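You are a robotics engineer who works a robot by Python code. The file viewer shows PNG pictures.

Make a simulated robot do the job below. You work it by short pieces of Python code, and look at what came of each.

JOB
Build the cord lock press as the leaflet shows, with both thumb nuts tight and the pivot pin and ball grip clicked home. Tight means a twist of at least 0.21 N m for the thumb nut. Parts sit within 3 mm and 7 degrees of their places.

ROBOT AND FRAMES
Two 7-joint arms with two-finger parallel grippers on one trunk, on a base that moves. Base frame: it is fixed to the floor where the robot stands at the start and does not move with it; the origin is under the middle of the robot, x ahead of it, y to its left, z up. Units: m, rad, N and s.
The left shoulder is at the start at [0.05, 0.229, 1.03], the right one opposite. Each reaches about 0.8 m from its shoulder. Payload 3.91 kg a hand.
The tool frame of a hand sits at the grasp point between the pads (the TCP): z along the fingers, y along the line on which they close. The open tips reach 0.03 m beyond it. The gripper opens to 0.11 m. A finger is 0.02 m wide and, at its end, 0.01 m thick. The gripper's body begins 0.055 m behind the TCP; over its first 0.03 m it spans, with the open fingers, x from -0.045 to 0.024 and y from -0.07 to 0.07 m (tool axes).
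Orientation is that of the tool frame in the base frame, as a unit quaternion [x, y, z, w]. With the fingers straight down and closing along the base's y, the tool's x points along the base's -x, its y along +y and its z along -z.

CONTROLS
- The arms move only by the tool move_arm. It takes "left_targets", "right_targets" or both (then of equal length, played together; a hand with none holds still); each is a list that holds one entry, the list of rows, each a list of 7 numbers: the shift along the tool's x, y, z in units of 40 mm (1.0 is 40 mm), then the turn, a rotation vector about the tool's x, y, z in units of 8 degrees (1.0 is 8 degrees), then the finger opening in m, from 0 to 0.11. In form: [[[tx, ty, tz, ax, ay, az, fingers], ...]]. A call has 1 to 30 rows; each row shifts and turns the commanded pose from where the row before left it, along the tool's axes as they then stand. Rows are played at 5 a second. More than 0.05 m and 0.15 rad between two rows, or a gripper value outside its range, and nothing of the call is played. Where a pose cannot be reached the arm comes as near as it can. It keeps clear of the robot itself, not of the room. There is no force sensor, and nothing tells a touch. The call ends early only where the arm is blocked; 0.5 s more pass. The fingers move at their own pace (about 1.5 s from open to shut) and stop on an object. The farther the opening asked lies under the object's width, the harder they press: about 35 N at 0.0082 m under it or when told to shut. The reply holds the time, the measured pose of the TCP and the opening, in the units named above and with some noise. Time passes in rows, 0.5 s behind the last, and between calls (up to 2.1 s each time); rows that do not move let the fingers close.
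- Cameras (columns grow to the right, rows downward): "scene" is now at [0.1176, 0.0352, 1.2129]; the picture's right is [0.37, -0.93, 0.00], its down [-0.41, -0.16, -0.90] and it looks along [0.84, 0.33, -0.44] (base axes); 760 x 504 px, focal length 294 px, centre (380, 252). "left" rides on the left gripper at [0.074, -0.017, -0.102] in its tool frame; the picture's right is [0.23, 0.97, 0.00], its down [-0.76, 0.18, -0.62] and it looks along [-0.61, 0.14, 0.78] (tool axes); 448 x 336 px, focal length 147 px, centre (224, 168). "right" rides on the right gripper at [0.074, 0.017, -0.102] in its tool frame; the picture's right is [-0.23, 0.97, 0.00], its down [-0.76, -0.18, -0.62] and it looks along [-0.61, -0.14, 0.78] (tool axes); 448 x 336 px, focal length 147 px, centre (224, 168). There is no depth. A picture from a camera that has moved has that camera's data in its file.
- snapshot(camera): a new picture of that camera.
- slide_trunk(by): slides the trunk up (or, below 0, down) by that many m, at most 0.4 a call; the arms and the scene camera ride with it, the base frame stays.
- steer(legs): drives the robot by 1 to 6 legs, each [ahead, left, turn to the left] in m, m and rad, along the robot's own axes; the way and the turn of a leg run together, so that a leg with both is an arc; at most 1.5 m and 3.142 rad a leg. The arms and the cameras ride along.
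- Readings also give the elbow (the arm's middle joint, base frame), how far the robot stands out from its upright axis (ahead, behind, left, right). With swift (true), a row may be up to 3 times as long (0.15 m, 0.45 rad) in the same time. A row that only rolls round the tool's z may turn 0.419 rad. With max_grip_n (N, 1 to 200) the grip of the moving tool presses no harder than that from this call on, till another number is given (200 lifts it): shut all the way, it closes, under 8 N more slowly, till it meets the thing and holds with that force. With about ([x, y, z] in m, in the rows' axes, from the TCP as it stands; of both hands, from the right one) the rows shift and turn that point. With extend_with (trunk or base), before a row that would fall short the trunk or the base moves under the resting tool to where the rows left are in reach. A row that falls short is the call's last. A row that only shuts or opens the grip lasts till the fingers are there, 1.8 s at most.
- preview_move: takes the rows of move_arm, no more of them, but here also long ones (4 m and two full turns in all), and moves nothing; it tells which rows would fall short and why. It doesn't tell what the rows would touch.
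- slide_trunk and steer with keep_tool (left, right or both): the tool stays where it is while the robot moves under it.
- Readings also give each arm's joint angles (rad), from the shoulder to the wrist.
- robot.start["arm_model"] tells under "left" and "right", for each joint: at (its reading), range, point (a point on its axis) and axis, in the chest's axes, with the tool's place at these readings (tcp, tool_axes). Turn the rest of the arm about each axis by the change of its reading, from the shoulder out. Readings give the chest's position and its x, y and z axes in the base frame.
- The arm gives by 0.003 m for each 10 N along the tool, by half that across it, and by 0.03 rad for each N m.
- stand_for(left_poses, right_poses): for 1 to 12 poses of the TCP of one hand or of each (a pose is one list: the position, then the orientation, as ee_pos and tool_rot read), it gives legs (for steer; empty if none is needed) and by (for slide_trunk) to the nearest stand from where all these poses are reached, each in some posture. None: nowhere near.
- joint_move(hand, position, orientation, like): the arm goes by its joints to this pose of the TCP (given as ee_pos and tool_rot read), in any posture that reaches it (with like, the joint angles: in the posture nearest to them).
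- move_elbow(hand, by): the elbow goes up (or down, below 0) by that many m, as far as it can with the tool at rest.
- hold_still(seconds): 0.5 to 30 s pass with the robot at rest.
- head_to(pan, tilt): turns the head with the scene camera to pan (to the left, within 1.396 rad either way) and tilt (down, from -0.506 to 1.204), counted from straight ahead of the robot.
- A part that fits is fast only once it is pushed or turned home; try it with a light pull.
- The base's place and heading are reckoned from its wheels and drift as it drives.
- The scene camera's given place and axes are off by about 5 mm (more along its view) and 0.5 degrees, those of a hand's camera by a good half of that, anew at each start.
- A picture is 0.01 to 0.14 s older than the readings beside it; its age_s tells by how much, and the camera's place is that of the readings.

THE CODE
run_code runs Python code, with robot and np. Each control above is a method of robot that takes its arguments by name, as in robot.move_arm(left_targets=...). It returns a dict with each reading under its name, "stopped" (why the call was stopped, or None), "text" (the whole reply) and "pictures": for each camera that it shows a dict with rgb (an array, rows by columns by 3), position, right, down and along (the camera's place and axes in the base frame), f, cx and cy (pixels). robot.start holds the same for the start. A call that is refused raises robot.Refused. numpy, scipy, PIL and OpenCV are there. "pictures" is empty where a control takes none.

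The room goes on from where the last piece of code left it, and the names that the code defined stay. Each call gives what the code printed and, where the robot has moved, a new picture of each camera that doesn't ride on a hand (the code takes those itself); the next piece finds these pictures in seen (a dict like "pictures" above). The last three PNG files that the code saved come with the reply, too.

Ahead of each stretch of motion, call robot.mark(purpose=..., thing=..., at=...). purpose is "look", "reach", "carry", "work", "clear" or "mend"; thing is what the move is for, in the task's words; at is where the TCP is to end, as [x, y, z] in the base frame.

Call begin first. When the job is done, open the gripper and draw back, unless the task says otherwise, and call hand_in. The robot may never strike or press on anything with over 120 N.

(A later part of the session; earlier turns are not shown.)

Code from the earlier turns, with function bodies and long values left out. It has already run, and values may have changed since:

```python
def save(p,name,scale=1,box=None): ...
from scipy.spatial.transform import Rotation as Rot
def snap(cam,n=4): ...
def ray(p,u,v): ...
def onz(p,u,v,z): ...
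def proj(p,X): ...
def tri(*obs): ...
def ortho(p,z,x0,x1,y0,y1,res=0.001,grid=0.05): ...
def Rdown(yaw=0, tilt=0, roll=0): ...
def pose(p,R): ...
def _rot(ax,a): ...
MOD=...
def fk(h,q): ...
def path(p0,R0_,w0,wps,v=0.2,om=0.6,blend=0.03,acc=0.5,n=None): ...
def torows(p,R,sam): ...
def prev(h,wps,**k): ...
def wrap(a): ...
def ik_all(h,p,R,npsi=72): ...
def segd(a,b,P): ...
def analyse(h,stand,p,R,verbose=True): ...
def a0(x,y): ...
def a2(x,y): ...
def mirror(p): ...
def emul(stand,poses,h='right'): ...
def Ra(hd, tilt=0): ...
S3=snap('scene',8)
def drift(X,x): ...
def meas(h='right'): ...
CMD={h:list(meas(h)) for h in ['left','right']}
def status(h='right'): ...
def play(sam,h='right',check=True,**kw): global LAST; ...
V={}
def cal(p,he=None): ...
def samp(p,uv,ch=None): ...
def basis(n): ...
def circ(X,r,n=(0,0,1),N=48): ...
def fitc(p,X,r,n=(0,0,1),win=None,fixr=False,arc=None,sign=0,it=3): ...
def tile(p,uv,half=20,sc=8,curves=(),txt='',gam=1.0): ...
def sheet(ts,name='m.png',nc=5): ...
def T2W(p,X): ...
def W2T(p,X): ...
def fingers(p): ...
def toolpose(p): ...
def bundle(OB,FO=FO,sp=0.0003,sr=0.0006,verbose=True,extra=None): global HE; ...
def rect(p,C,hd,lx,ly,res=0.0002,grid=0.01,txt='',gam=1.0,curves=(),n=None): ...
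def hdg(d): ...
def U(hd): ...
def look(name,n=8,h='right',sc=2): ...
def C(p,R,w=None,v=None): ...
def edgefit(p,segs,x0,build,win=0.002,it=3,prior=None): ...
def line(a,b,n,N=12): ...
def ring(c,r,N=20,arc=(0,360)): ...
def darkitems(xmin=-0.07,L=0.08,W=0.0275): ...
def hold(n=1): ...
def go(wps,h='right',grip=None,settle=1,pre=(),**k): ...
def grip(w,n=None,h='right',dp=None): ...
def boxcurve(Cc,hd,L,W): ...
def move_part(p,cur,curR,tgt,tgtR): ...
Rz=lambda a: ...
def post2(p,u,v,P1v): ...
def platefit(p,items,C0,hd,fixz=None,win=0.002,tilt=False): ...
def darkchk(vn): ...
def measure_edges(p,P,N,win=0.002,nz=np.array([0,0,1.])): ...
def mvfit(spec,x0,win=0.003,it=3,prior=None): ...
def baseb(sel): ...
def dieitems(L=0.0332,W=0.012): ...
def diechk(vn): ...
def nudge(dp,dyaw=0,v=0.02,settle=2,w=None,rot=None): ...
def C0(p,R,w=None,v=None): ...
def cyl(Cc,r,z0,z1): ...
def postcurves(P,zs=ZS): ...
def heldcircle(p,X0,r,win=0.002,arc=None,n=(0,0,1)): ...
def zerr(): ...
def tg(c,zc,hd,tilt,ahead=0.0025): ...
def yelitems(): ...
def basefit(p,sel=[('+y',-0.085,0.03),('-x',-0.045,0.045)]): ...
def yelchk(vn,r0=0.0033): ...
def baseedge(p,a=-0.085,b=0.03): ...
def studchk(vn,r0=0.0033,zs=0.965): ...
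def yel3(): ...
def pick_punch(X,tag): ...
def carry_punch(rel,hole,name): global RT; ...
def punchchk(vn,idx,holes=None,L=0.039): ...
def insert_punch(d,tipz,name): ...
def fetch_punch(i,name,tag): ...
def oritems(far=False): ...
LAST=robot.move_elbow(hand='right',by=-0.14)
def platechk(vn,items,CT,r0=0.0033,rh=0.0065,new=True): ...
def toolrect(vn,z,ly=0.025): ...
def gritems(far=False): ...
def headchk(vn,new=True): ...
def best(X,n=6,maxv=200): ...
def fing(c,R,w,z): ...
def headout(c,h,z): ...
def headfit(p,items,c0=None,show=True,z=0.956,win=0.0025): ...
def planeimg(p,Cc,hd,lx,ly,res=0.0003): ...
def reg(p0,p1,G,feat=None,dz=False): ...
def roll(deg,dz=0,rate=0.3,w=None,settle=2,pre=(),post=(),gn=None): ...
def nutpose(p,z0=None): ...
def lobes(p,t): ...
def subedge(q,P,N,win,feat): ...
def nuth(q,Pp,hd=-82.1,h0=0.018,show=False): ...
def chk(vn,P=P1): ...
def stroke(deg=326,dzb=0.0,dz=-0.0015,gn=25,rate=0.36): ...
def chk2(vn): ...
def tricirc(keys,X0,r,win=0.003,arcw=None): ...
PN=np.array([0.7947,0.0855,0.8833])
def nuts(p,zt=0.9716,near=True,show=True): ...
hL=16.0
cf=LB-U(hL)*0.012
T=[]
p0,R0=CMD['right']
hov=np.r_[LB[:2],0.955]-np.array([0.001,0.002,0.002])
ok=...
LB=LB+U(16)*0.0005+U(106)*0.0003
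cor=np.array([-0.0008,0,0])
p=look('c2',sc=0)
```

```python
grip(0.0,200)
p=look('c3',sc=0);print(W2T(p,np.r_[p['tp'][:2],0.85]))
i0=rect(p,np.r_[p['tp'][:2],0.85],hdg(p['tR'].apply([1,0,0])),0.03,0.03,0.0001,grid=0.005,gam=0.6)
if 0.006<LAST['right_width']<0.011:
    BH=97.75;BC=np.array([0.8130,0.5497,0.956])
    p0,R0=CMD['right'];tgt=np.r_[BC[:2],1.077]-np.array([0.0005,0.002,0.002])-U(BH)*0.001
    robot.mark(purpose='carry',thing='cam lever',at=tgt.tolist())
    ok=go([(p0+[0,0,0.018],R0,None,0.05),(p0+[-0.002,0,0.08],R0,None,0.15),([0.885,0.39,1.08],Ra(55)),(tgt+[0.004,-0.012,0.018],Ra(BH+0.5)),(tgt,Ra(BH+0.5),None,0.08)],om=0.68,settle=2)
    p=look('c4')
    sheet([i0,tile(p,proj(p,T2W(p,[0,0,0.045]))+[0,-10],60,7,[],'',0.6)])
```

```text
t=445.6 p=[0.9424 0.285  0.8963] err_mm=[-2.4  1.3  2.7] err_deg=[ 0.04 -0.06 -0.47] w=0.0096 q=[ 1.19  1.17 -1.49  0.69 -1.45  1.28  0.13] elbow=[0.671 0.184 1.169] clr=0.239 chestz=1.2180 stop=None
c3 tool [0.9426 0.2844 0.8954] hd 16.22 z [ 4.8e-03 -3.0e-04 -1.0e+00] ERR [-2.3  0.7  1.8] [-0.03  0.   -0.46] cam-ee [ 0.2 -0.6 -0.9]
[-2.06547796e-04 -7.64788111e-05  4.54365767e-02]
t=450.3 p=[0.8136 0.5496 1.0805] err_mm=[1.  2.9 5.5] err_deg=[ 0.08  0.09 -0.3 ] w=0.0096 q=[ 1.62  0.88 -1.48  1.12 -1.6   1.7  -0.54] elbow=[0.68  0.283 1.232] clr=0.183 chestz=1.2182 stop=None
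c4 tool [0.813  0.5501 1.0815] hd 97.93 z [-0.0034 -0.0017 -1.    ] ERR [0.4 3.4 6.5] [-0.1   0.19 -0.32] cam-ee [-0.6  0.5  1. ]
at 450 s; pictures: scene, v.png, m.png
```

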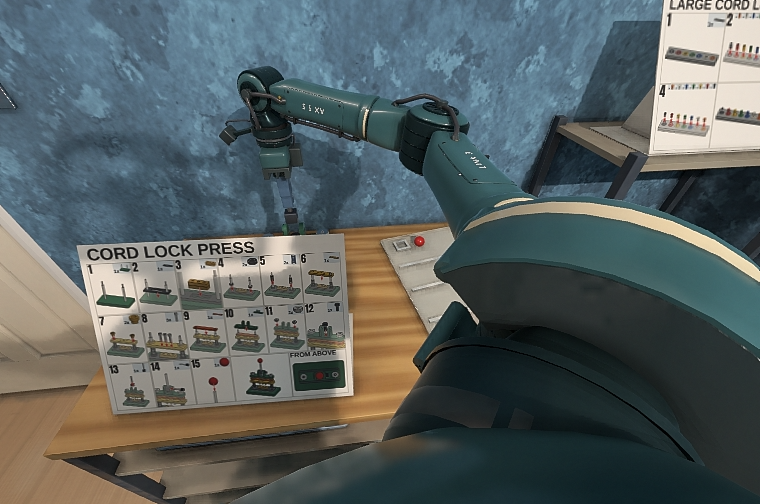

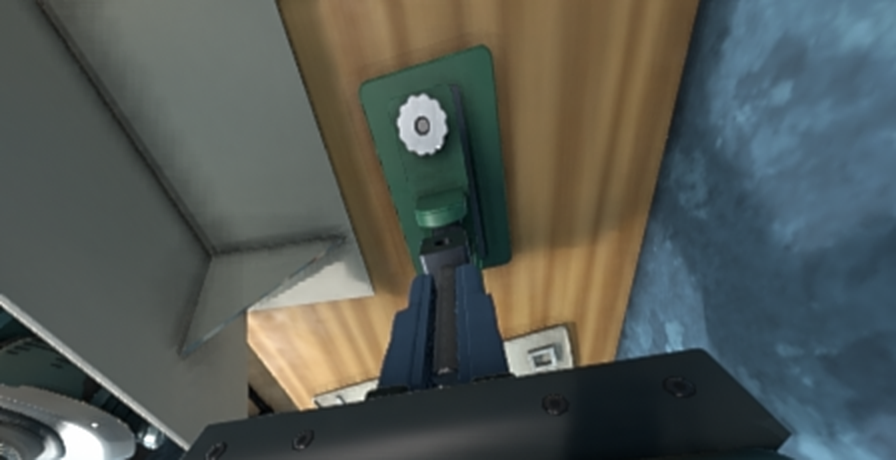

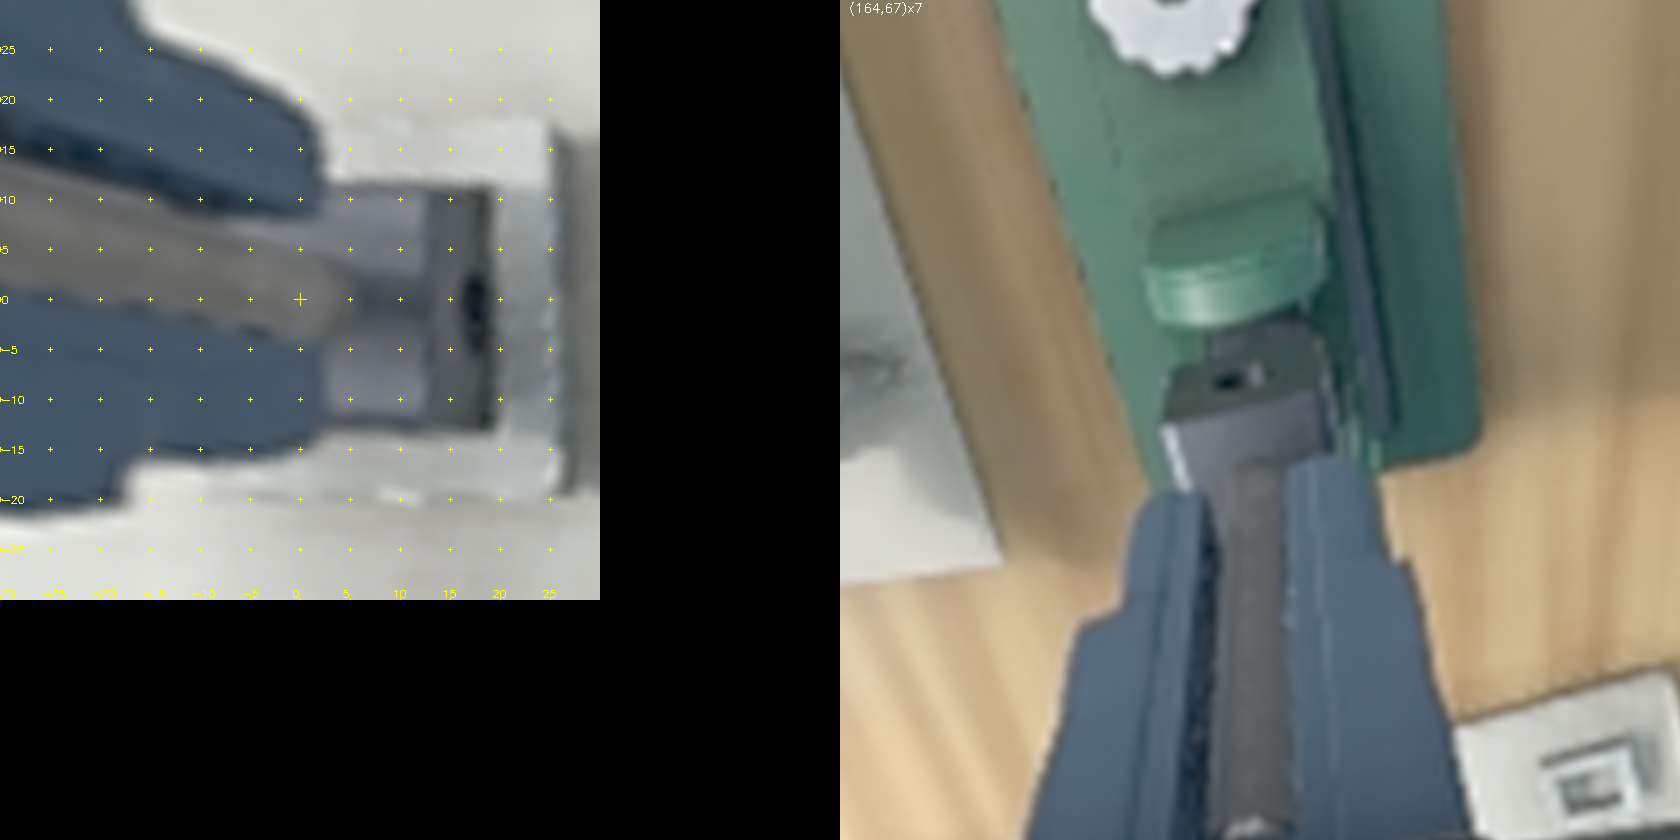

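```python
def trect(q,ct,n1,n2,lx,ly,res=0.00008,gam=0.5,txt='',curves=()):
    return rect(q,T2W(q,ct),0,lx,ly,res,grid=0.005,txt=txt,gam=gam,n=(q['tR'].apply(n1),q['tR'].apply(n2)),curves=curves)
q=cal(V['c3'])
sheet([trect(q,[0,0,0.0454],[1,0,0],[0,-1,0],0.026,0.02,txt='c3'),trect(p,[0,0,0.0454],[1,0,0],[0,-1,0],0.026,0.02,txt='c4'),trect(p,[0.0128,0,0.057],[0,-1,0],[0,0,-1],0.026,0.02,txt='c4 face')],nc=3)
Xf,=nuts(p,near=False,show=False);Hc=Xf-U(BH)*0.0618;print(Hc,W2T(p,np.r_[Hc[:2],p['tp'][2]-0.057])*1000)
```

```text
far [0.8036 0.6122 0.9716] 13.98 [0.8035 0.6123 0.9716] 4.67
[0.81195754 0.55094936 0.9716    ] [ 1.06466934 -0.71330574 57.00166459]
at 450 s; pictures: m.png
```

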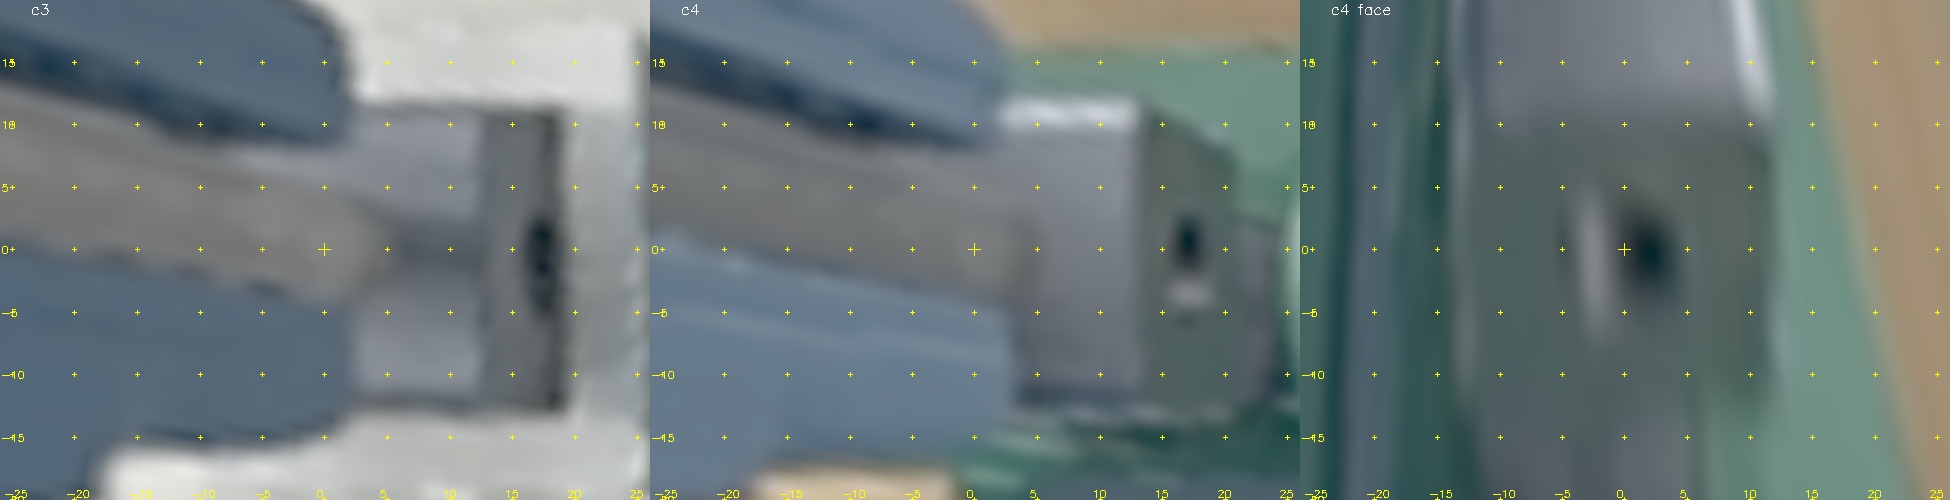

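```python
GB=np.array([0.0010,0.00025,0.057])
robot.mark(purpose='carry',thing='cam lever',at=[0.8125,0.5495,1.040])
nudge([-0.0008,-0.0001,-0.019],dyaw=-0.1,v=0.016,settle=1)
p=look('c5',sc=0);print(zerr())
def blockchk(p):
    Xf,=nuts(p,near=False,show=False);Hc=Xf-U(BH)*0.0618;B=T2W(p,GB);d=Hc-B;print('block',B.round(4),'off along/lateral',round(d@U(BH)*1e3,2),round(d@U(BH+90)*1e3,2));return d
d=blockchk(p)
sheet([trect(p,[0,0,0.0454],[1,0,0],[0,-1,0],0.04,0.022,res=0.0001),tile(p,proj(p,T2W(p,[0,0,0.045]))+[0,-10],40,8,[],'',0.6)],nc=2)
```

```text
t=451.8 p=[0.8119 0.5498 1.0585] err_mm=[0.1 3.2 2.5] err_deg=[ 0.24  0.1  -0.28] w=0.0096 q=[ 1.58  0.89 -1.48  1.15 -1.6   1.66 -0.53] elbow=[0.68  0.28  1.223] clr=0.171 chestz=1.2182 stop=None
c5 tool [0.8121 0.5498 1.0597] hd 97.87 z [ 5.e-04  4.e-03 -1.e+00] ERR [0.3 3.2 3.7] [ 0.23 -0.03 -0.28] cam-ee [ 0.2 -0.   1.2]
2.4999999999999467
far [0.805  0.6121 0.9716] 13.83 [0.805  0.6123 0.9716] 4.62
block [0.8123 0.551  1.0027] off along/lateral -0.32 -0.99
at 452 s; pictures: scene, m.png
```

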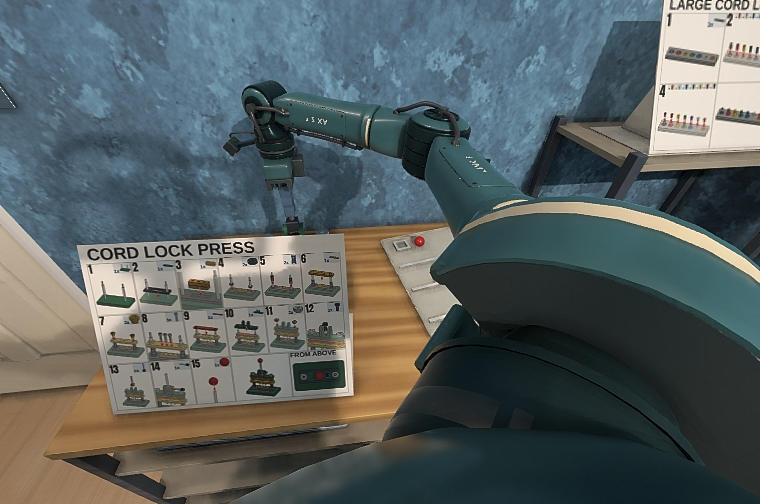

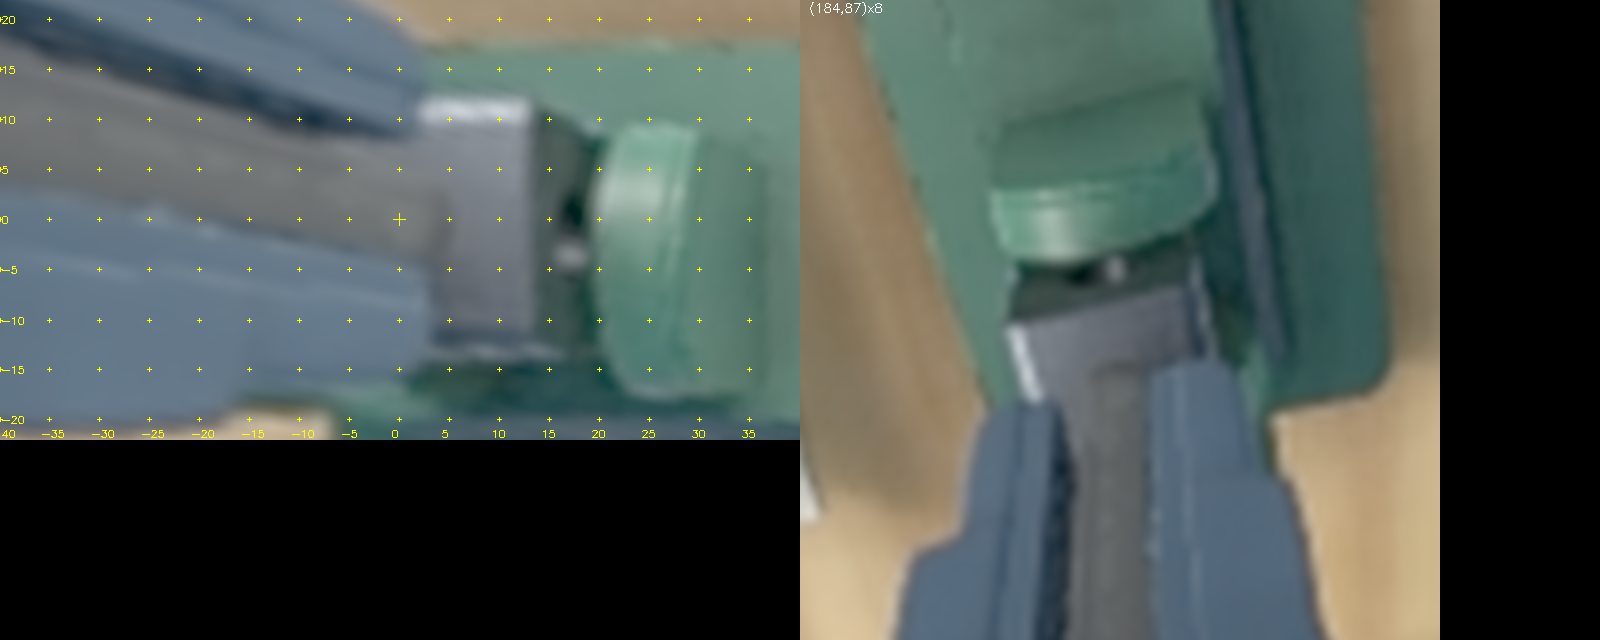

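```python
nudge(U(BH+90)*-0.0006+U(BH)*-0.0002+[0,0,-0.017],v=0.018,settle=2)
p=look('c6',sc=0);print(zerr());d=blockchk(p)
sheet([rect(p,np.r_[T2W(p,GB)[:2],0.983],BH,0.04,0.022,0.0001,grid=0.005,gam=0.6),tile(p,proj(p,T2W(p,[0,0,0.045]))+[0,-10],40,8,[],'',0.6)],nc=2)
```

```text
t=453.3 p=[0.8121 0.5491 1.0414] err_mm=[-0.4  2.6  2.4] err_deg=[-0.09  0.08 -0.28] w=0.0096 q=[ 1.55  0.89 -1.48  1.15 -1.61  1.63 -0.53] elbow=[0.679 0.281 1.218] clr=0.162 chestz=1.2182 stop=None
c6 tool [0.812  0.5487 1.0423] hd 98.02 z [-0.0019  0.0019 -1.    ] ERR [-0.5  2.2  3.3] [ 0.11  0.11 -0.13] cam-ee [-0.1 -0.4  0.9]
2.3999999999999577
far [0.8046 0.6109 0.9716] 13.82 [0.8045 0.6111 0.9716] 4.6
block [0.812  0.5499 0.9853] off along/lateral -0.29 -0.92
at 453 s; pictures: scene, m.png
```

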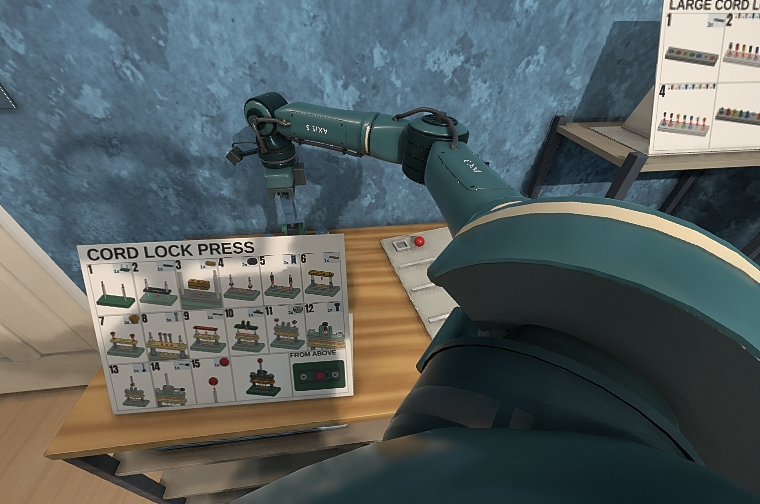

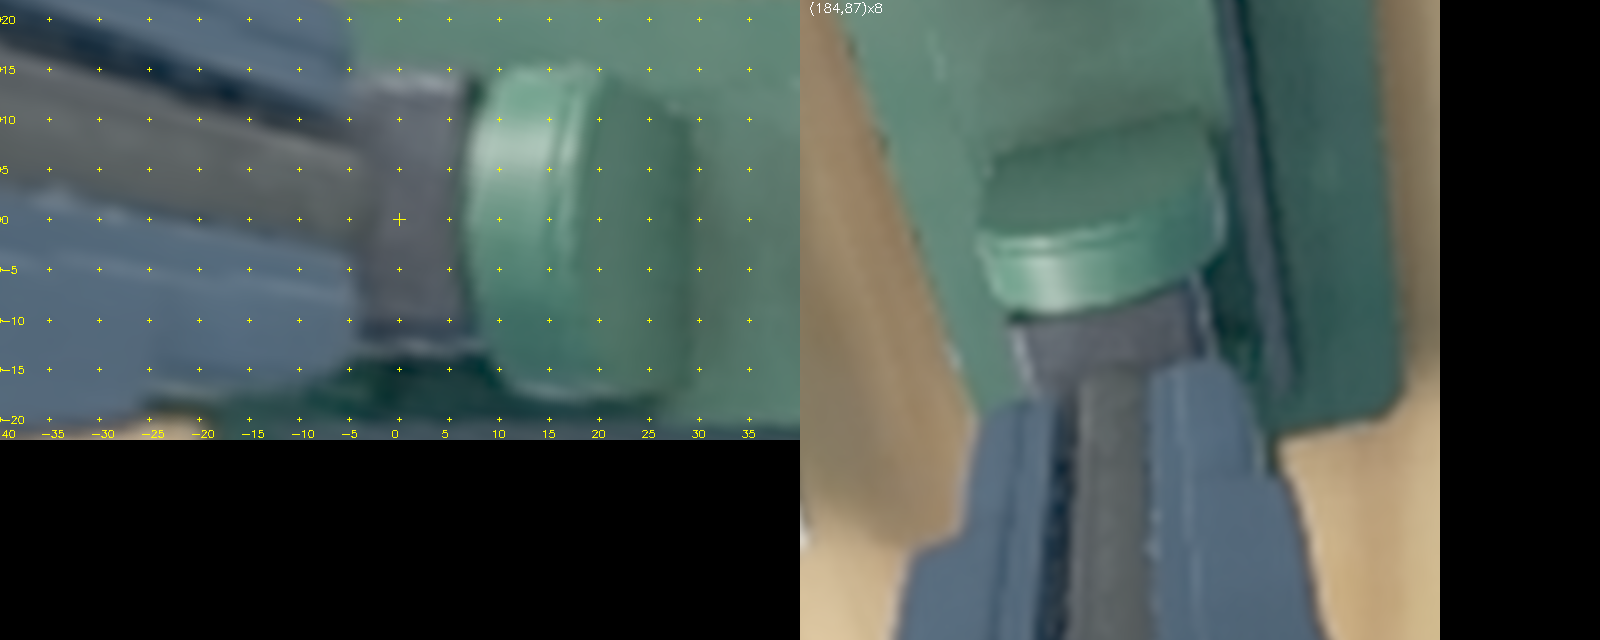

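```python
go([(CMD['right'][0]+U(BH+90)*-0.0008+U(BH)*-0.0001+[0,0,-0.001],Rz(-0.15)*CMD['right'][1],None,0.01),(CMD['right'][0]+U(BH+90)*-0.0008+U(BH)*-0.0001+[0,0,-0.003],None,None,0.01)],settle=2)
p=look('c7',sc=0);print(zerr());d=blockchk(p)
sheet([rect(p,np.r_[T2W(p,GB)[:2],0.983],BH,0.04,0.022,0.0001,grid=0.005,gam=0.6),tile(p,proj(p,T2W(p,[0,0,0.045]))+[0,-10],40,8,[],'',0.6)],nc=2)
```

```text
t=454.2 p=[0.8126 0.549  1.0413] err_mm=[-0.7  2.5  5.3] err_deg=[-0.01  0.16 -0.46] w=0.0096 q=[ 1.55  0.89 -1.48  1.14 -1.61  1.63 -0.53] elbow=[0.678 0.282 1.215] clr=0.160 chestz=1.2174 stop=None
c7 tool [0.8128 0.5495 1.0429] hd 97.41 z [-0.0045  0.0021 -1.    ] ERR [-0.5  3.   6.9] [ 0.12  0.26 -0.59] cam-ee [0.2 0.5 1.6]
5.299999999999638
far [0.8049 0.6118 0.9716] 13.89 [0.8049 0.6118 0.9716] 4.57
block [0.8127 0.5507 0.9859] off along/lateral -0.17 -0.55
at 454 s; pictures: scene, m.png
```

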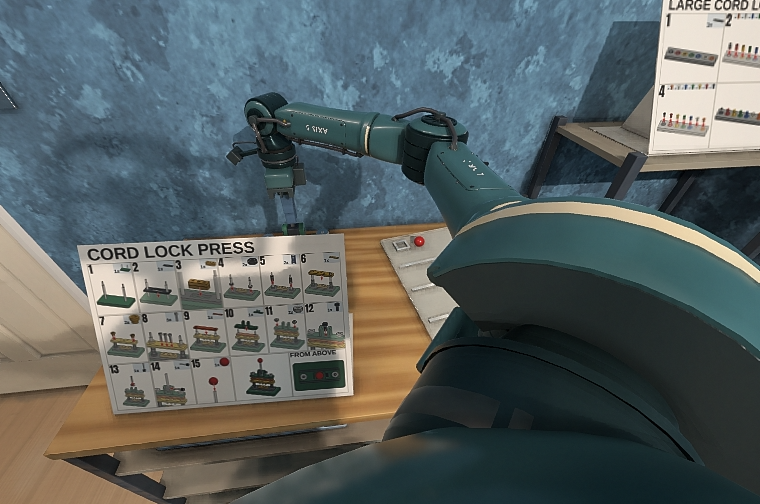

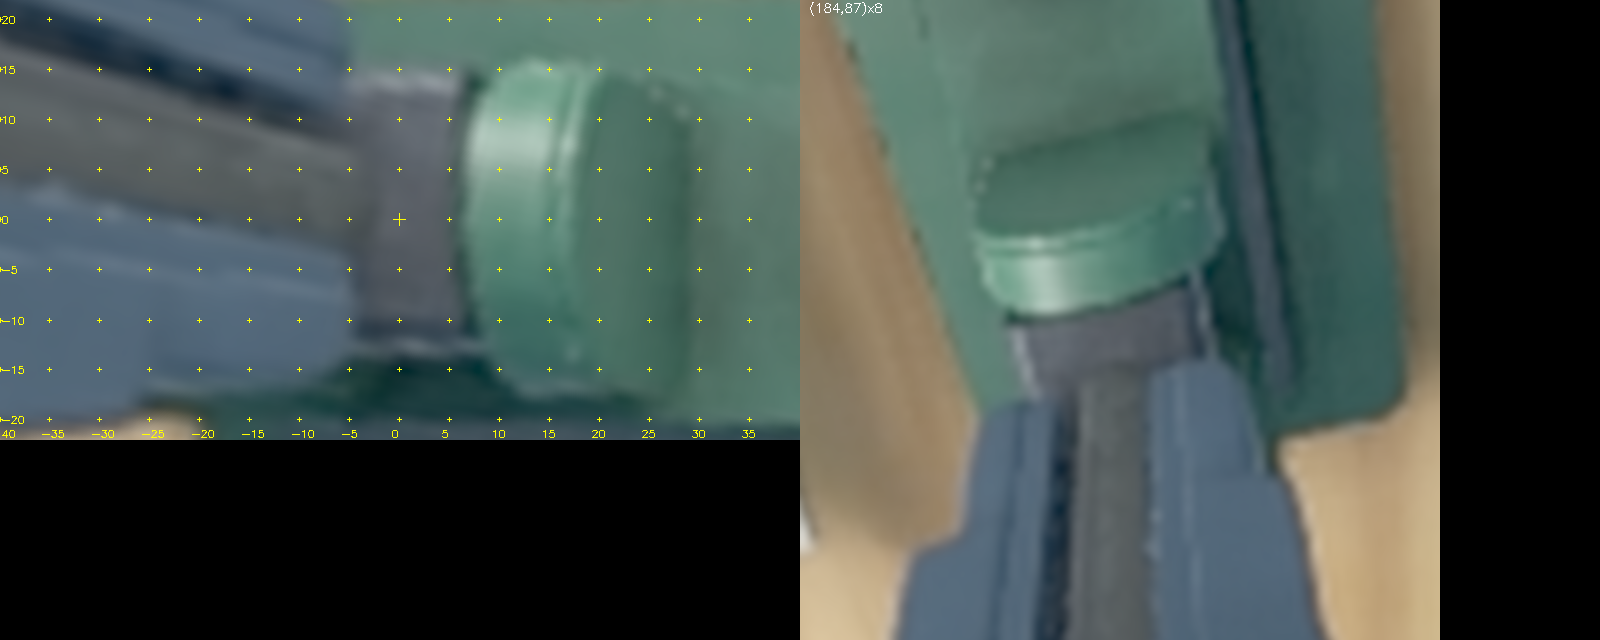

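```python
robot.mark(purpose='clear',thing='cam lever',at=[0.8125,0.549,1.115])
p0,R0=CMD['right'];p1=p0+[0,0,0.0022]+U(BH+90)*-0.0003
play([(p1,R0,0.0),(p1,R0,0.0),(p1,R0,0.024)],check=False)
p=look('c8',sc=0);print(zerr());d=blockchk(p)
Hc=T2W(p,GB)+d
sheet([rect(p,np.r_[Hc[:2],0.9965],BH,0.04,0.022,0.0001,grid=0.005,gam=0.6),tile(p,proj(p,T2W(p,[0,0,0.045]))+[0,20],60,6,[circ(np.r_[Hc[:2],1.0735],0.005)],'',0.6)],nc=2)
```

```text
t=455.1 p=[0.8132 0.5483 1.0404] err_mm=[-0.4  1.8  2.2] err_deg=[ 0.14  0.33 -0.46] w=0.0238 q=[ 1.55  0.89 -1.48  1.14 -1.61  1.63 -0.53] elbow=[0.681 0.28  1.213] clr=0.160 chestz=1.2174 stop=None
c8 tool [0.8148 0.5478 1.0398] hd 97.47 z [-0.0069  0.0023 -1.    ] ERR [1.3 1.3 1.6] [ 0.13  0.4  -0.53] cam-ee [ 1.6 -0.5 -0.6]
2.1999999999997577
far [0.8054 0.6106 0.9716] 13.75 [0.8054 0.6107 0.9716] 4.56
block [0.8146 0.549  0.9828] off along/lateral 0.47 0.8
at 455 s; pictures: scene, m.png
```

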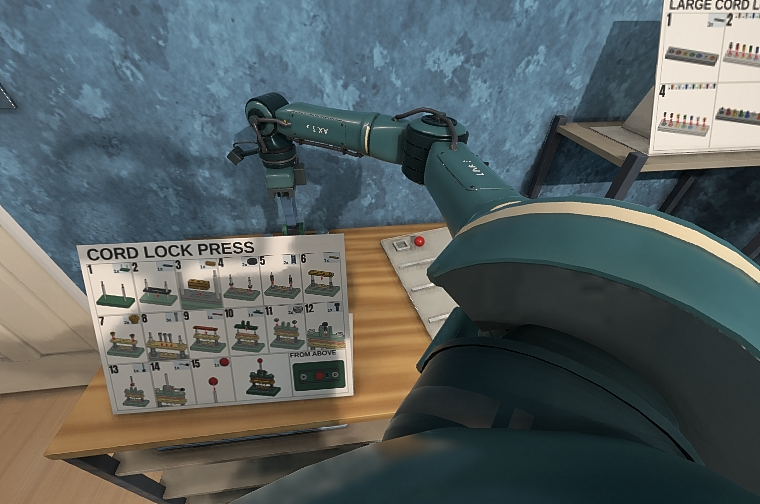

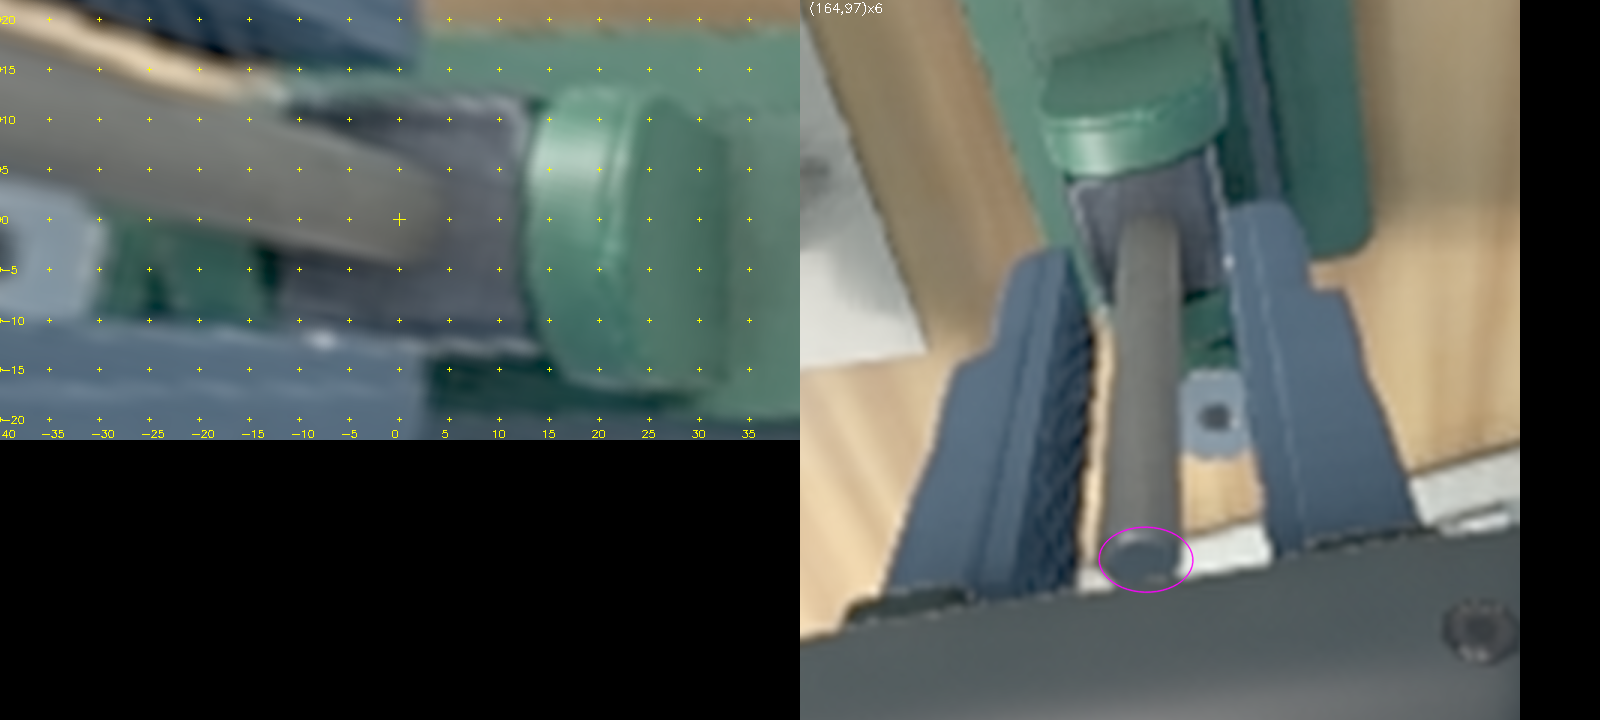

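```python
ims=[]
for k in ('c6','c7','c8'):
    q=cal(V[k]);Xf,=nuts(q,near=False,show=False);Hc=Xf-U(BH)*0.0618;ims.append(rect(q,np.r_[Hc[:2],0.9965],BH,0.02,0.02,0.000065,grid=0.004,gam=0.55,txt=k))
sheet(ims,nc=3)
st=(0.158,0.351,np.degrees(0.922),1.217)
print(MOD['right']['rng'].round(2).tolist())
Hh=np.r_[BC[:2],0.9845]
for tilt in (45,60,75,90):
    for nm,R in (('camup',Ra(BH,tilt)),('camdown',Ra(BH,tilt)*Rot.from_euler('z',180,degrees=True)),('side+',Ra(BH,tilt)*Rot.from_euler('z',90,degrees=True)),('side-',Ra(BH,tilt)*Rot.from_euler('z',-90,degrees=True))):
        o=[]
        for s in (0.085,0.035):
            head=Hh-U(BH)*s;o.append(analyse('right',st,head-R.apply([0,0,0.02]),R))
        print(tilt,nm,o)
```

```text
far [0.8046 0.6109 0.9716] 13.82 [0.8045 0.6111 0.9716] 4.6
far [0.8049 0.6118 0.9716] 13.89 [0.8049 0.6118 0.9716] 4.57
far [0.8054 0.6106 0.9716] 13.75 [0.8054 0.6107 0.9716] 4.56
[[-1.15, 2.97], [-0.4, 2.57], [-2.57, 2.57], [0.03, 2.51], [-2.86, 2.86], [-2.01, 2.01], [-3.0, 3.0]]
45 camup ['D=0.486 N- psi[-180..170]n18 q7[2.0..2.1] N+ psi[-180..170]n18 q7[-1.2..-1.1] F- psi[0..70]n6 q7[0.8..1.8] F+ psi[0..70]n8 q7[-2.3..-1.3]', 'D=0.488 N- psi[-180..170]n19 q7[2.0..2.1] N+ psi[-180..170]n19 q7[-1.1..-1.0] F- psi[10..60]n4 q7[1.0..1.8] F+ psi[10..60]n6 q7[-2.2..-1.4]']
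45 camdown ['D=0.486 N- psi[-180..170]n18 q7[-1.2..-1.1] N+ psi[-180..170]n18 q7[2.0..2.1] F- psi[0..70]n6 q7[-2.3..-1.3] F+ psi[0..70]n8 q7[0.8..1.8]', 'D=0.488 N- psi[-180..170]n19 q7[-1.1..-1.0] N+ psi[-180..170]n19 q7[2.0..2.1] F- psi[10..60]n4 q7[-2.2..-1.4] F+ psi[10..60]n6 q7[1.0..1.8]']
45 side+ ['D=0.486 N- psi[-180..170]n18 q7[-2.7..-2.7] N+ psi[-180..170]n18 q7[0.4..0.5] F- psi[0..70]n5 q7[2.4..-2.9] F+ psi[0..70]n8 q7[-0.7..0.3]', 'D=0.488 N- psi[-180..170]n19 q7[-2.7..-2.6] N+ psi[-180..170]n19 q7[0.5..0.5] F- psi[10..60]n4 q7[2.5..-2.9] F+ psi[10..60]n6 q7[-0.6..0.2]']
45 side- ['D=0.486 N- psi[-180..170]n18 q7[0.4..0.5] N+ psi[-180..170]n18 q7[-2.7..-2.7] F- psi[0..70]n6 q7[-0.7..0.3] F+ psi[0..70]n6 q7[2.4..-2.9]', 'D=0.488 N- psi[-180..170]n19 q7[0.5..0.5] N+ psi[-180..170]n19 q7[-2.7..-2.6] F- psi[10..60]n4 q7[-0.6..0.2] F+ psi[10..60]n4 q7[2.5..-2.9]']
60 camup ['D=0.496 N- psi[-180..170]n17 q7[1.9..2.0] N+ psi[-180..170]n18 q7[-1.2..-1.2] F- psi[-10..40]n6 q7[0.6..1.0] F+ psi[-10..60]n8 q7[-2.5..-1.8]', 'D=0.495 N- psi[-180..170]n18 q7[2.0..2.0] N+ psi[-180..170]n19 q7[-1.2..-1.1] F- psi[0..40]n5 q7[0.7..1.0] F+ psi[0..50]n6 q7[-2.5..-2.0]']
60 camdown ['D=0.496 N- psi[-180..170]n17 q7[-1.2..-1.2] N+ psi[-180..170]n18 q7[1.9..2.0] F- psi[-10..40]n6 q7[-2.5..-2.1] F+ psi[-10..60]n8 q7[0.6..1.3]', 'D=0.495 N- psi[-180..170]n18 q7[-1.2..-1.1] N+ psi[-180..170]n19 q7[2.0..2.0] F- psi[0..40]n5 q7[-2.5..-2.1] F+ psi[0..50]n6 q7[0.7..1.2]']
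60 side+ ['D=0.496 N- psi[-180..170]n15 q7[-2.8..-2.7] N+ psi[-180..170]n18 q7[0.4..0.4] F- psi[-10..40]n6 q7[2.2..2.6] F+ psi[-10..60]n8 q7[-0.9..-0.3]', 'D=0.495 N- psi[-180..170]n17 q7[-2.7..-2.7] N+ psi[-180..170]n19 q7[0.4..0.5] F- psi[0..40]n5 q7[2.3..2.6] F+ psi[0..50]n6 q7[-0.9..-0.4]']
60 side- ['D=0.496 N- psi[-180..170]n17 q7[0.4..0.4] N+ psi[-180..170]n15 q7[-2.8..-2.7] F- psi[-10..40]n6 q7[-0.9..-0.6] F+ psi[-10..60]n8 q7[2.2..2.9]', 'D=0.495 N- psi[-180..170]n18 q7[0.4..0.5] N+ psi[-180..170]n17 q7[-2.7..-2.7] F- psi[0..40]n5 q7[-0.9..-0.6] F+ psi[0..50]n6 q7[2.3..2.7]']
75 camup ['D=0.513 N- psi[-180..170]n15 q7[1.8..1.8] N+ psi[-180..170]n18 q7[-1.3..-1.3] F- psi[20..40]n3 q7[0.7..0.8] F+ psi[20..40]n3 q7[-2.5..-2.3]', 'D=0.510 N- psi[-180..170]n16 q7[1.9..1.9] N+ psi[-180..170]n18 q7[-1.3..-1.3]']
75 camdown ['D=0.513 N- psi[-180..170]n15 q7[-1.3..-1.3] N+ psi[-180..170]n18 q7[1.8..1.8] F- psi[20..40]n3 q7[-2.5..-2.3] F+ psi[20..40]n3 q7[0.7..0.8]', 'D=0.510 N- psi[-180..170]n16 q7[-1.3..-1.3] N+ psi[-180..170]n18 q7[1.9..1.9]']
75 side+ ['D=0.513 N- psi[-180..170]n10 q7[-2.9..-2.9] N+ psi[-180..170]n18 q7[0.3..0.3] F- psi[20..40]n3 q7[2.2..2.4] F+ psi[20..40]n3 q7[-0.9..-0.8]', 'D=0.510 N- psi[-180..170]n12 q7[-2.8..-2.8] N+ psi[-180..170]n18 q7[0.3..0.3]']
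75 side- ['D=0.513 N- psi[-180..170]n15 q7[0.3..0.3] N+ psi[-180..170]n13 q7[-2.9..-2.9] F- psi[20..40]n3 q7[-0.9..-0.8] F+ psi[20..40]n3 q7[2.2..2.4]', 'D=0.510 N- psi[-180..170]n16 q7[0.3..0.3] N+ psi[-180..170]n14 q7[-2.8..-2.8]']
90 camup ['D=0.535 N- psi[-180..170]n12 q7[1.7..1.7] N+ psi[-180..170]n16 q7[-1.4..-1.4]', 'D=0.532 N- psi[-180..170]n14 q7[1.7..1.7] N+ psi[-180..170]n17 q7[-1.4..-1.4]']
90 camdown ['D=0.535 N- psi[-180..170]n12 q7[-1.4..-1.4] N+ psi[-180..170]n16 q7[1.7..1.7]', 'D=0.532 N- psi[-180..170]n14 q7[-1.4..-1.4] N+ psi[-180..170]n17 q7[1.7..1.7]']
90 side+ ['D=0.535 N+ psi[-180..170]n16 q7[0.1..0.1] N- psi[50..110]n3 q7[2.3..2.9]', 'D=0.532 N+ psi[-180..170]n17 q7[0.1..0.1] N- psi[50..110]n4 q7[2.3..2.9]']
90 side- ['D=0.535 N- psi[-180..170]n12 q7[0.1..0.1] N+ psi[50..110]n7 q7[2.3..2.9]', 'D=0.532 N- psi[-180..170]n14 q7[0.1..0.1] N+ psi[50..110]n7 q7[2.3..2.9]']
at 455 s; pictures: m.png
```

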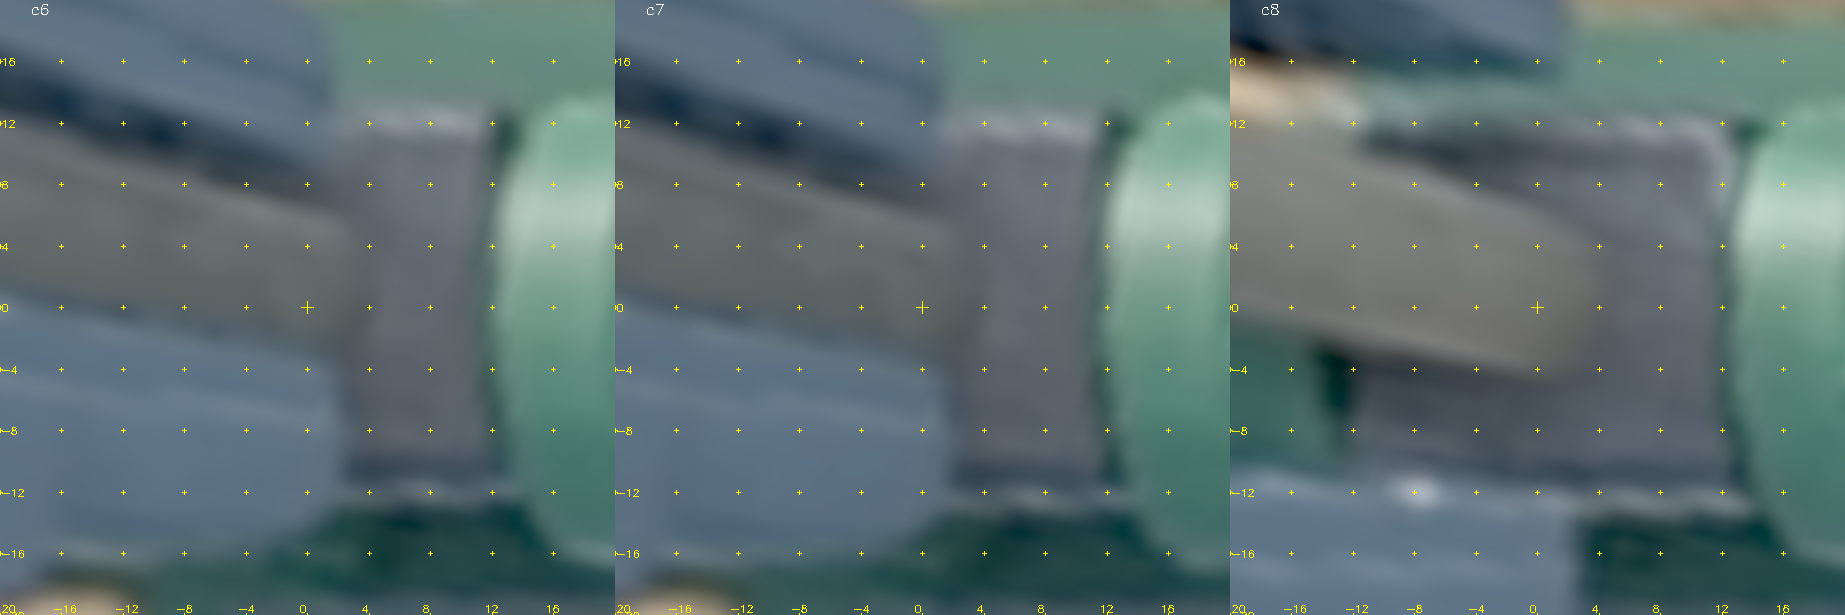

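```python
p0,R0=CMD['right']
hP=97.75;off=U(hP)*0.003
hov=np.r_[PN[:2],0.928]+off-np.array([-0.001,0.002,0.003])
robot.mark(purpose='reach',thing='pivot pin',at=hov.tolist())
ok=go([(p0+[0,0,0.015],R0,0.036,0.05),(p0+[0,0,0.03]-U(BH)*0.06,R0,0.036,0.12),(hov+[0,0.05,0.08],Ra(hP),0.030),(hov+[0,0,0.03],Ra(hP),0.028),(hov,Ra(hP),0.028,0.08)],settle=2)
p=look('w1')
print(tricirc(['w1','p1','k2','k1','l1'],PN,0.008))
sheet([tile(p,proj(p,PN),24,12,[circ(PN,0.008),circ(PN-[0,0,0.0135],0.008),circ(np.r_[PN[:2],0.8405],0.004)],'',0.6)])
```

```text
t=459.2 p=[0.7926 0.0884 0.9281] err_mm=[-2.7  1.9  3.1] err_deg=[-0.26  0.23 -0.46] w=0.0286 q=[ 1.51  2.02 -1.85  1.55 -1.54  1.24 -1.25] elbow=[ 0.53  -0.015  1.216] clr=0.364 chestz=1.2163 stop=None
w1 tool [0.7926 0.0873 0.929 ] hd 97.22 z [-0.0032 -0.001  -1.    ] ERR [-2.7  0.9  4. ] [-0.06  0.18 -0.53] cam-ee [-0.  -1.1  0.9]
w1 [0.7942 0.0844 0.8833] 0.15 -94
p1 [0.7946 0.0856 0.8833] 0.23 -67
k2 [0.7951 0.0862 0.8833] 0.24 52
k1 [0.795  0.0848 0.8833] 0.22 54
l1 [0.795  0.0854 0.8833] 0.21 45
(array([0.79455139, 0.08508105, 0.8838207 ]), [array([ 0.3, -0.4]), array([0.2, 0.8]), array([ 0.1, -0.5]), array([0.3, 0.6]), array([0.1, 0.1])])
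at 459 s; pictures: scene, v.png, m.png
```

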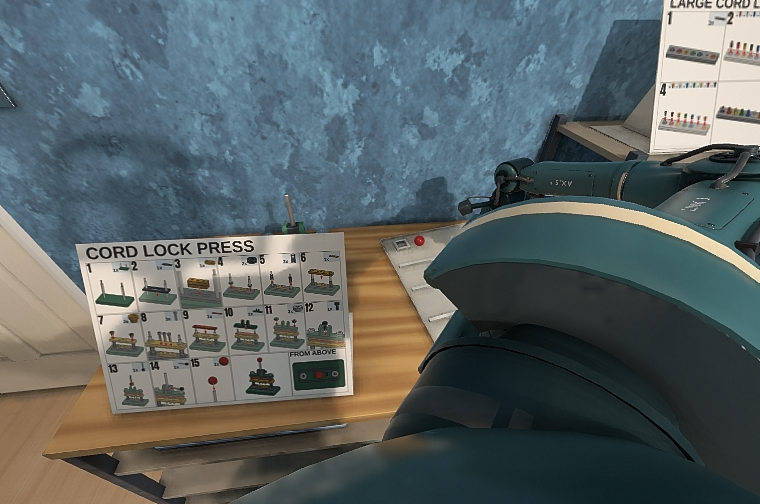

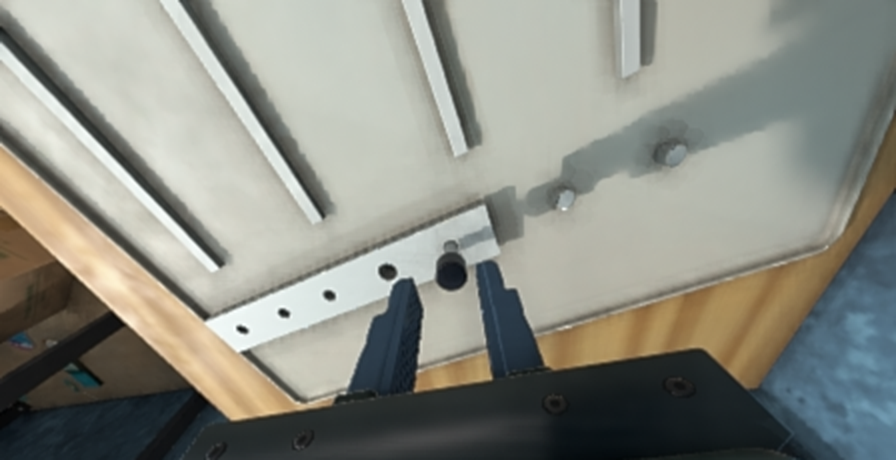

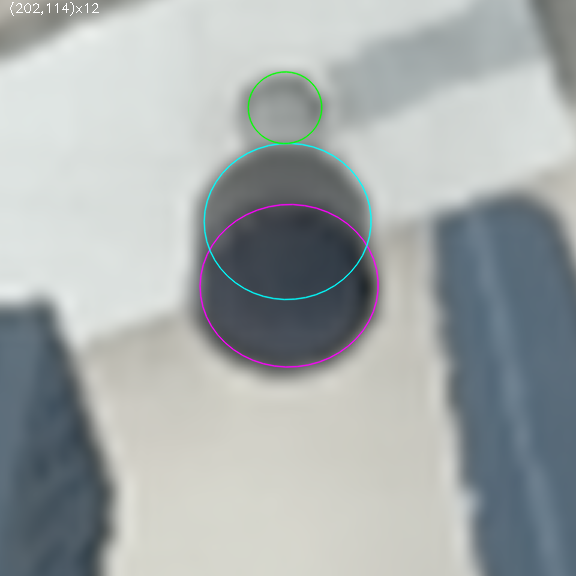

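```python
PN=np.array([0.7942,0.0847,0.8838])
g=np.r_[PN[:2],0.9025]+U(hP)*0.0025
robot.mark(purpose='reach',thing='pivot pin',at=g.tolist())
cor=np.array([-0.0005,-0.0008,0])
go([C(g+cor+[0,0,0.012],Ra(hP),0.026,0.05),C(g+cor,Ra(hP),0.026,0.04)],settle=2)
p=look('w2',sc=0)
def pinfit(p,X):
    az=hdg(X-np.array(p['position']))
    X,r_,e=fitc(p,X,0.0082,win=0.003,fixr=True,arc=(az-80,az+80));X,r_,e=fitc(p,X,0.0082,win=0.0012,fixr=True,arc=(az-80,az+80));t=W2T(p,X);print(X,t*1000);return X,t
X,t=pinfit(p,PN)
if -0.005<t[0]<-0.001 and abs(t[1])<0.0018:
    grip(0.0,200)
    p=look('w3',sc=0);X,t=pinfit(p,X)
sheet([tile(p,proj(p,X)+[0,-6],26,12,[circ(X,0.008),circ(X-[0,0,0.0135],0.008),circ(np.r_[X[:2],0.8405],0.004)],'',0.6)])
```

```text
t=460.5 p=[0.7918 0.0873 0.9025] err_mm=[-4.3  1.8  4. ] err_deg=[-0.16  0.42 -0.42] w=0.0257 q=[ 1.5   1.99 -1.94  1.53 -1.52  1.15 -1.26] elbow=[ 0.538 -0.014  1.217] clr=0.364 chestz=1.2163 stop=None
w2 tool [0.7915 0.0883 0.904 ] hd 97.77 z [-0.0019 -0.0014 -1.    ] ERR [-4.5  2.8  5.5] [-0.14  0.3  -0.51] cam-ee [-0.3  1.   1.5]
[0.79485536 0.08549474 0.8838    ] [-3.23588273  2.95028159 20.22019065]
at 461 s; pictures: scene, m.png
```

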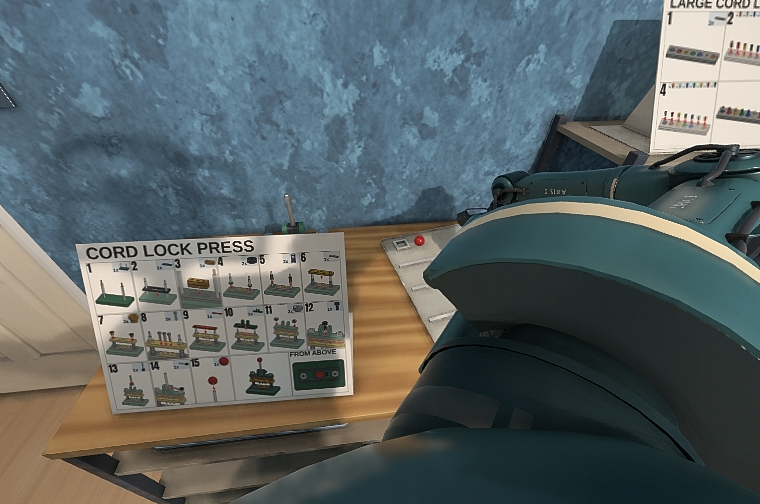

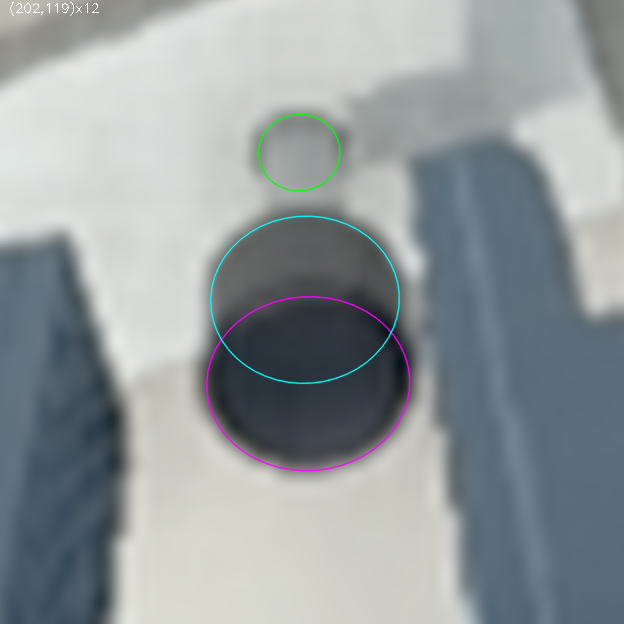

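```python
nudge(U(hP-90)*0.0021+[0,0,-0.0008],v=0.02,settle=1)
p=look('w2b',sc=0);X,t=pinfit(p,X)
if -0.005<t[0]<-0.001 and abs(t[1])<0.0018:
    grip(0.0,200)
    p=look('w3',sc=0);X,t=pinfit(p,X)
sheet([tile(p,proj(p,X)+[0,-6],26,12,[circ(X,0.0085),circ(X-[0,0,0.014],0.0085),circ(np.r_[X[:2],0.8405],0.004)],'',0.6)])
```

```text
t=461.2 p=[0.7939 0.0906 0.9023] err_mm=[-4.3  4.8  4.6] err_deg=[-0.14  0.26 -0.42] w=0.0257 q=[ 1.5   1.98 -1.94  1.52 -1.52  1.14 -1.26] elbow=[ 0.539 -0.011  1.216] clr=0.362 chestz=1.2163 stop=None
w2b tool [0.7953 0.0891 0.9033] hd 97.77 z [-1.9e-03 -1.0e-04 -1.0e+00] ERR [-2.8  3.3  5.6] [-0.07  0.3  -0.51] cam-ee [ 1.4 -1.5  1. ]
[0.79572775 0.08617505 0.8838    ] [-2.92127903  0.03808051 19.5223583 ]
t=462.0 p=[0.794  0.0906 0.9023] err_mm=[-4.2  4.8  4.6] err_deg=[-0.14  0.26 -0.42] w=0.0166 q=[ 1.5   1.98 -1.94  1.52 -1.52  1.14 -1.26] elbow=[ 0.539 -0.011  1.216] clr=0.362 chestz=1.2163 stop=None
w3 tool [0.7954 0.0892 0.9034] hd 97.76 z [-1.9e-03 -3.0e-04 -1.0e+00] ERR [-2.7  3.4  5.7] [-0.07  0.29 -0.52] cam-ee [ 1.4 -1.4  1.1]
[0.79593057 0.08615955 0.8838    ] [-3.0338545   0.13111485 19.63300339]
at 462 s; pictures: scene, m.png
```

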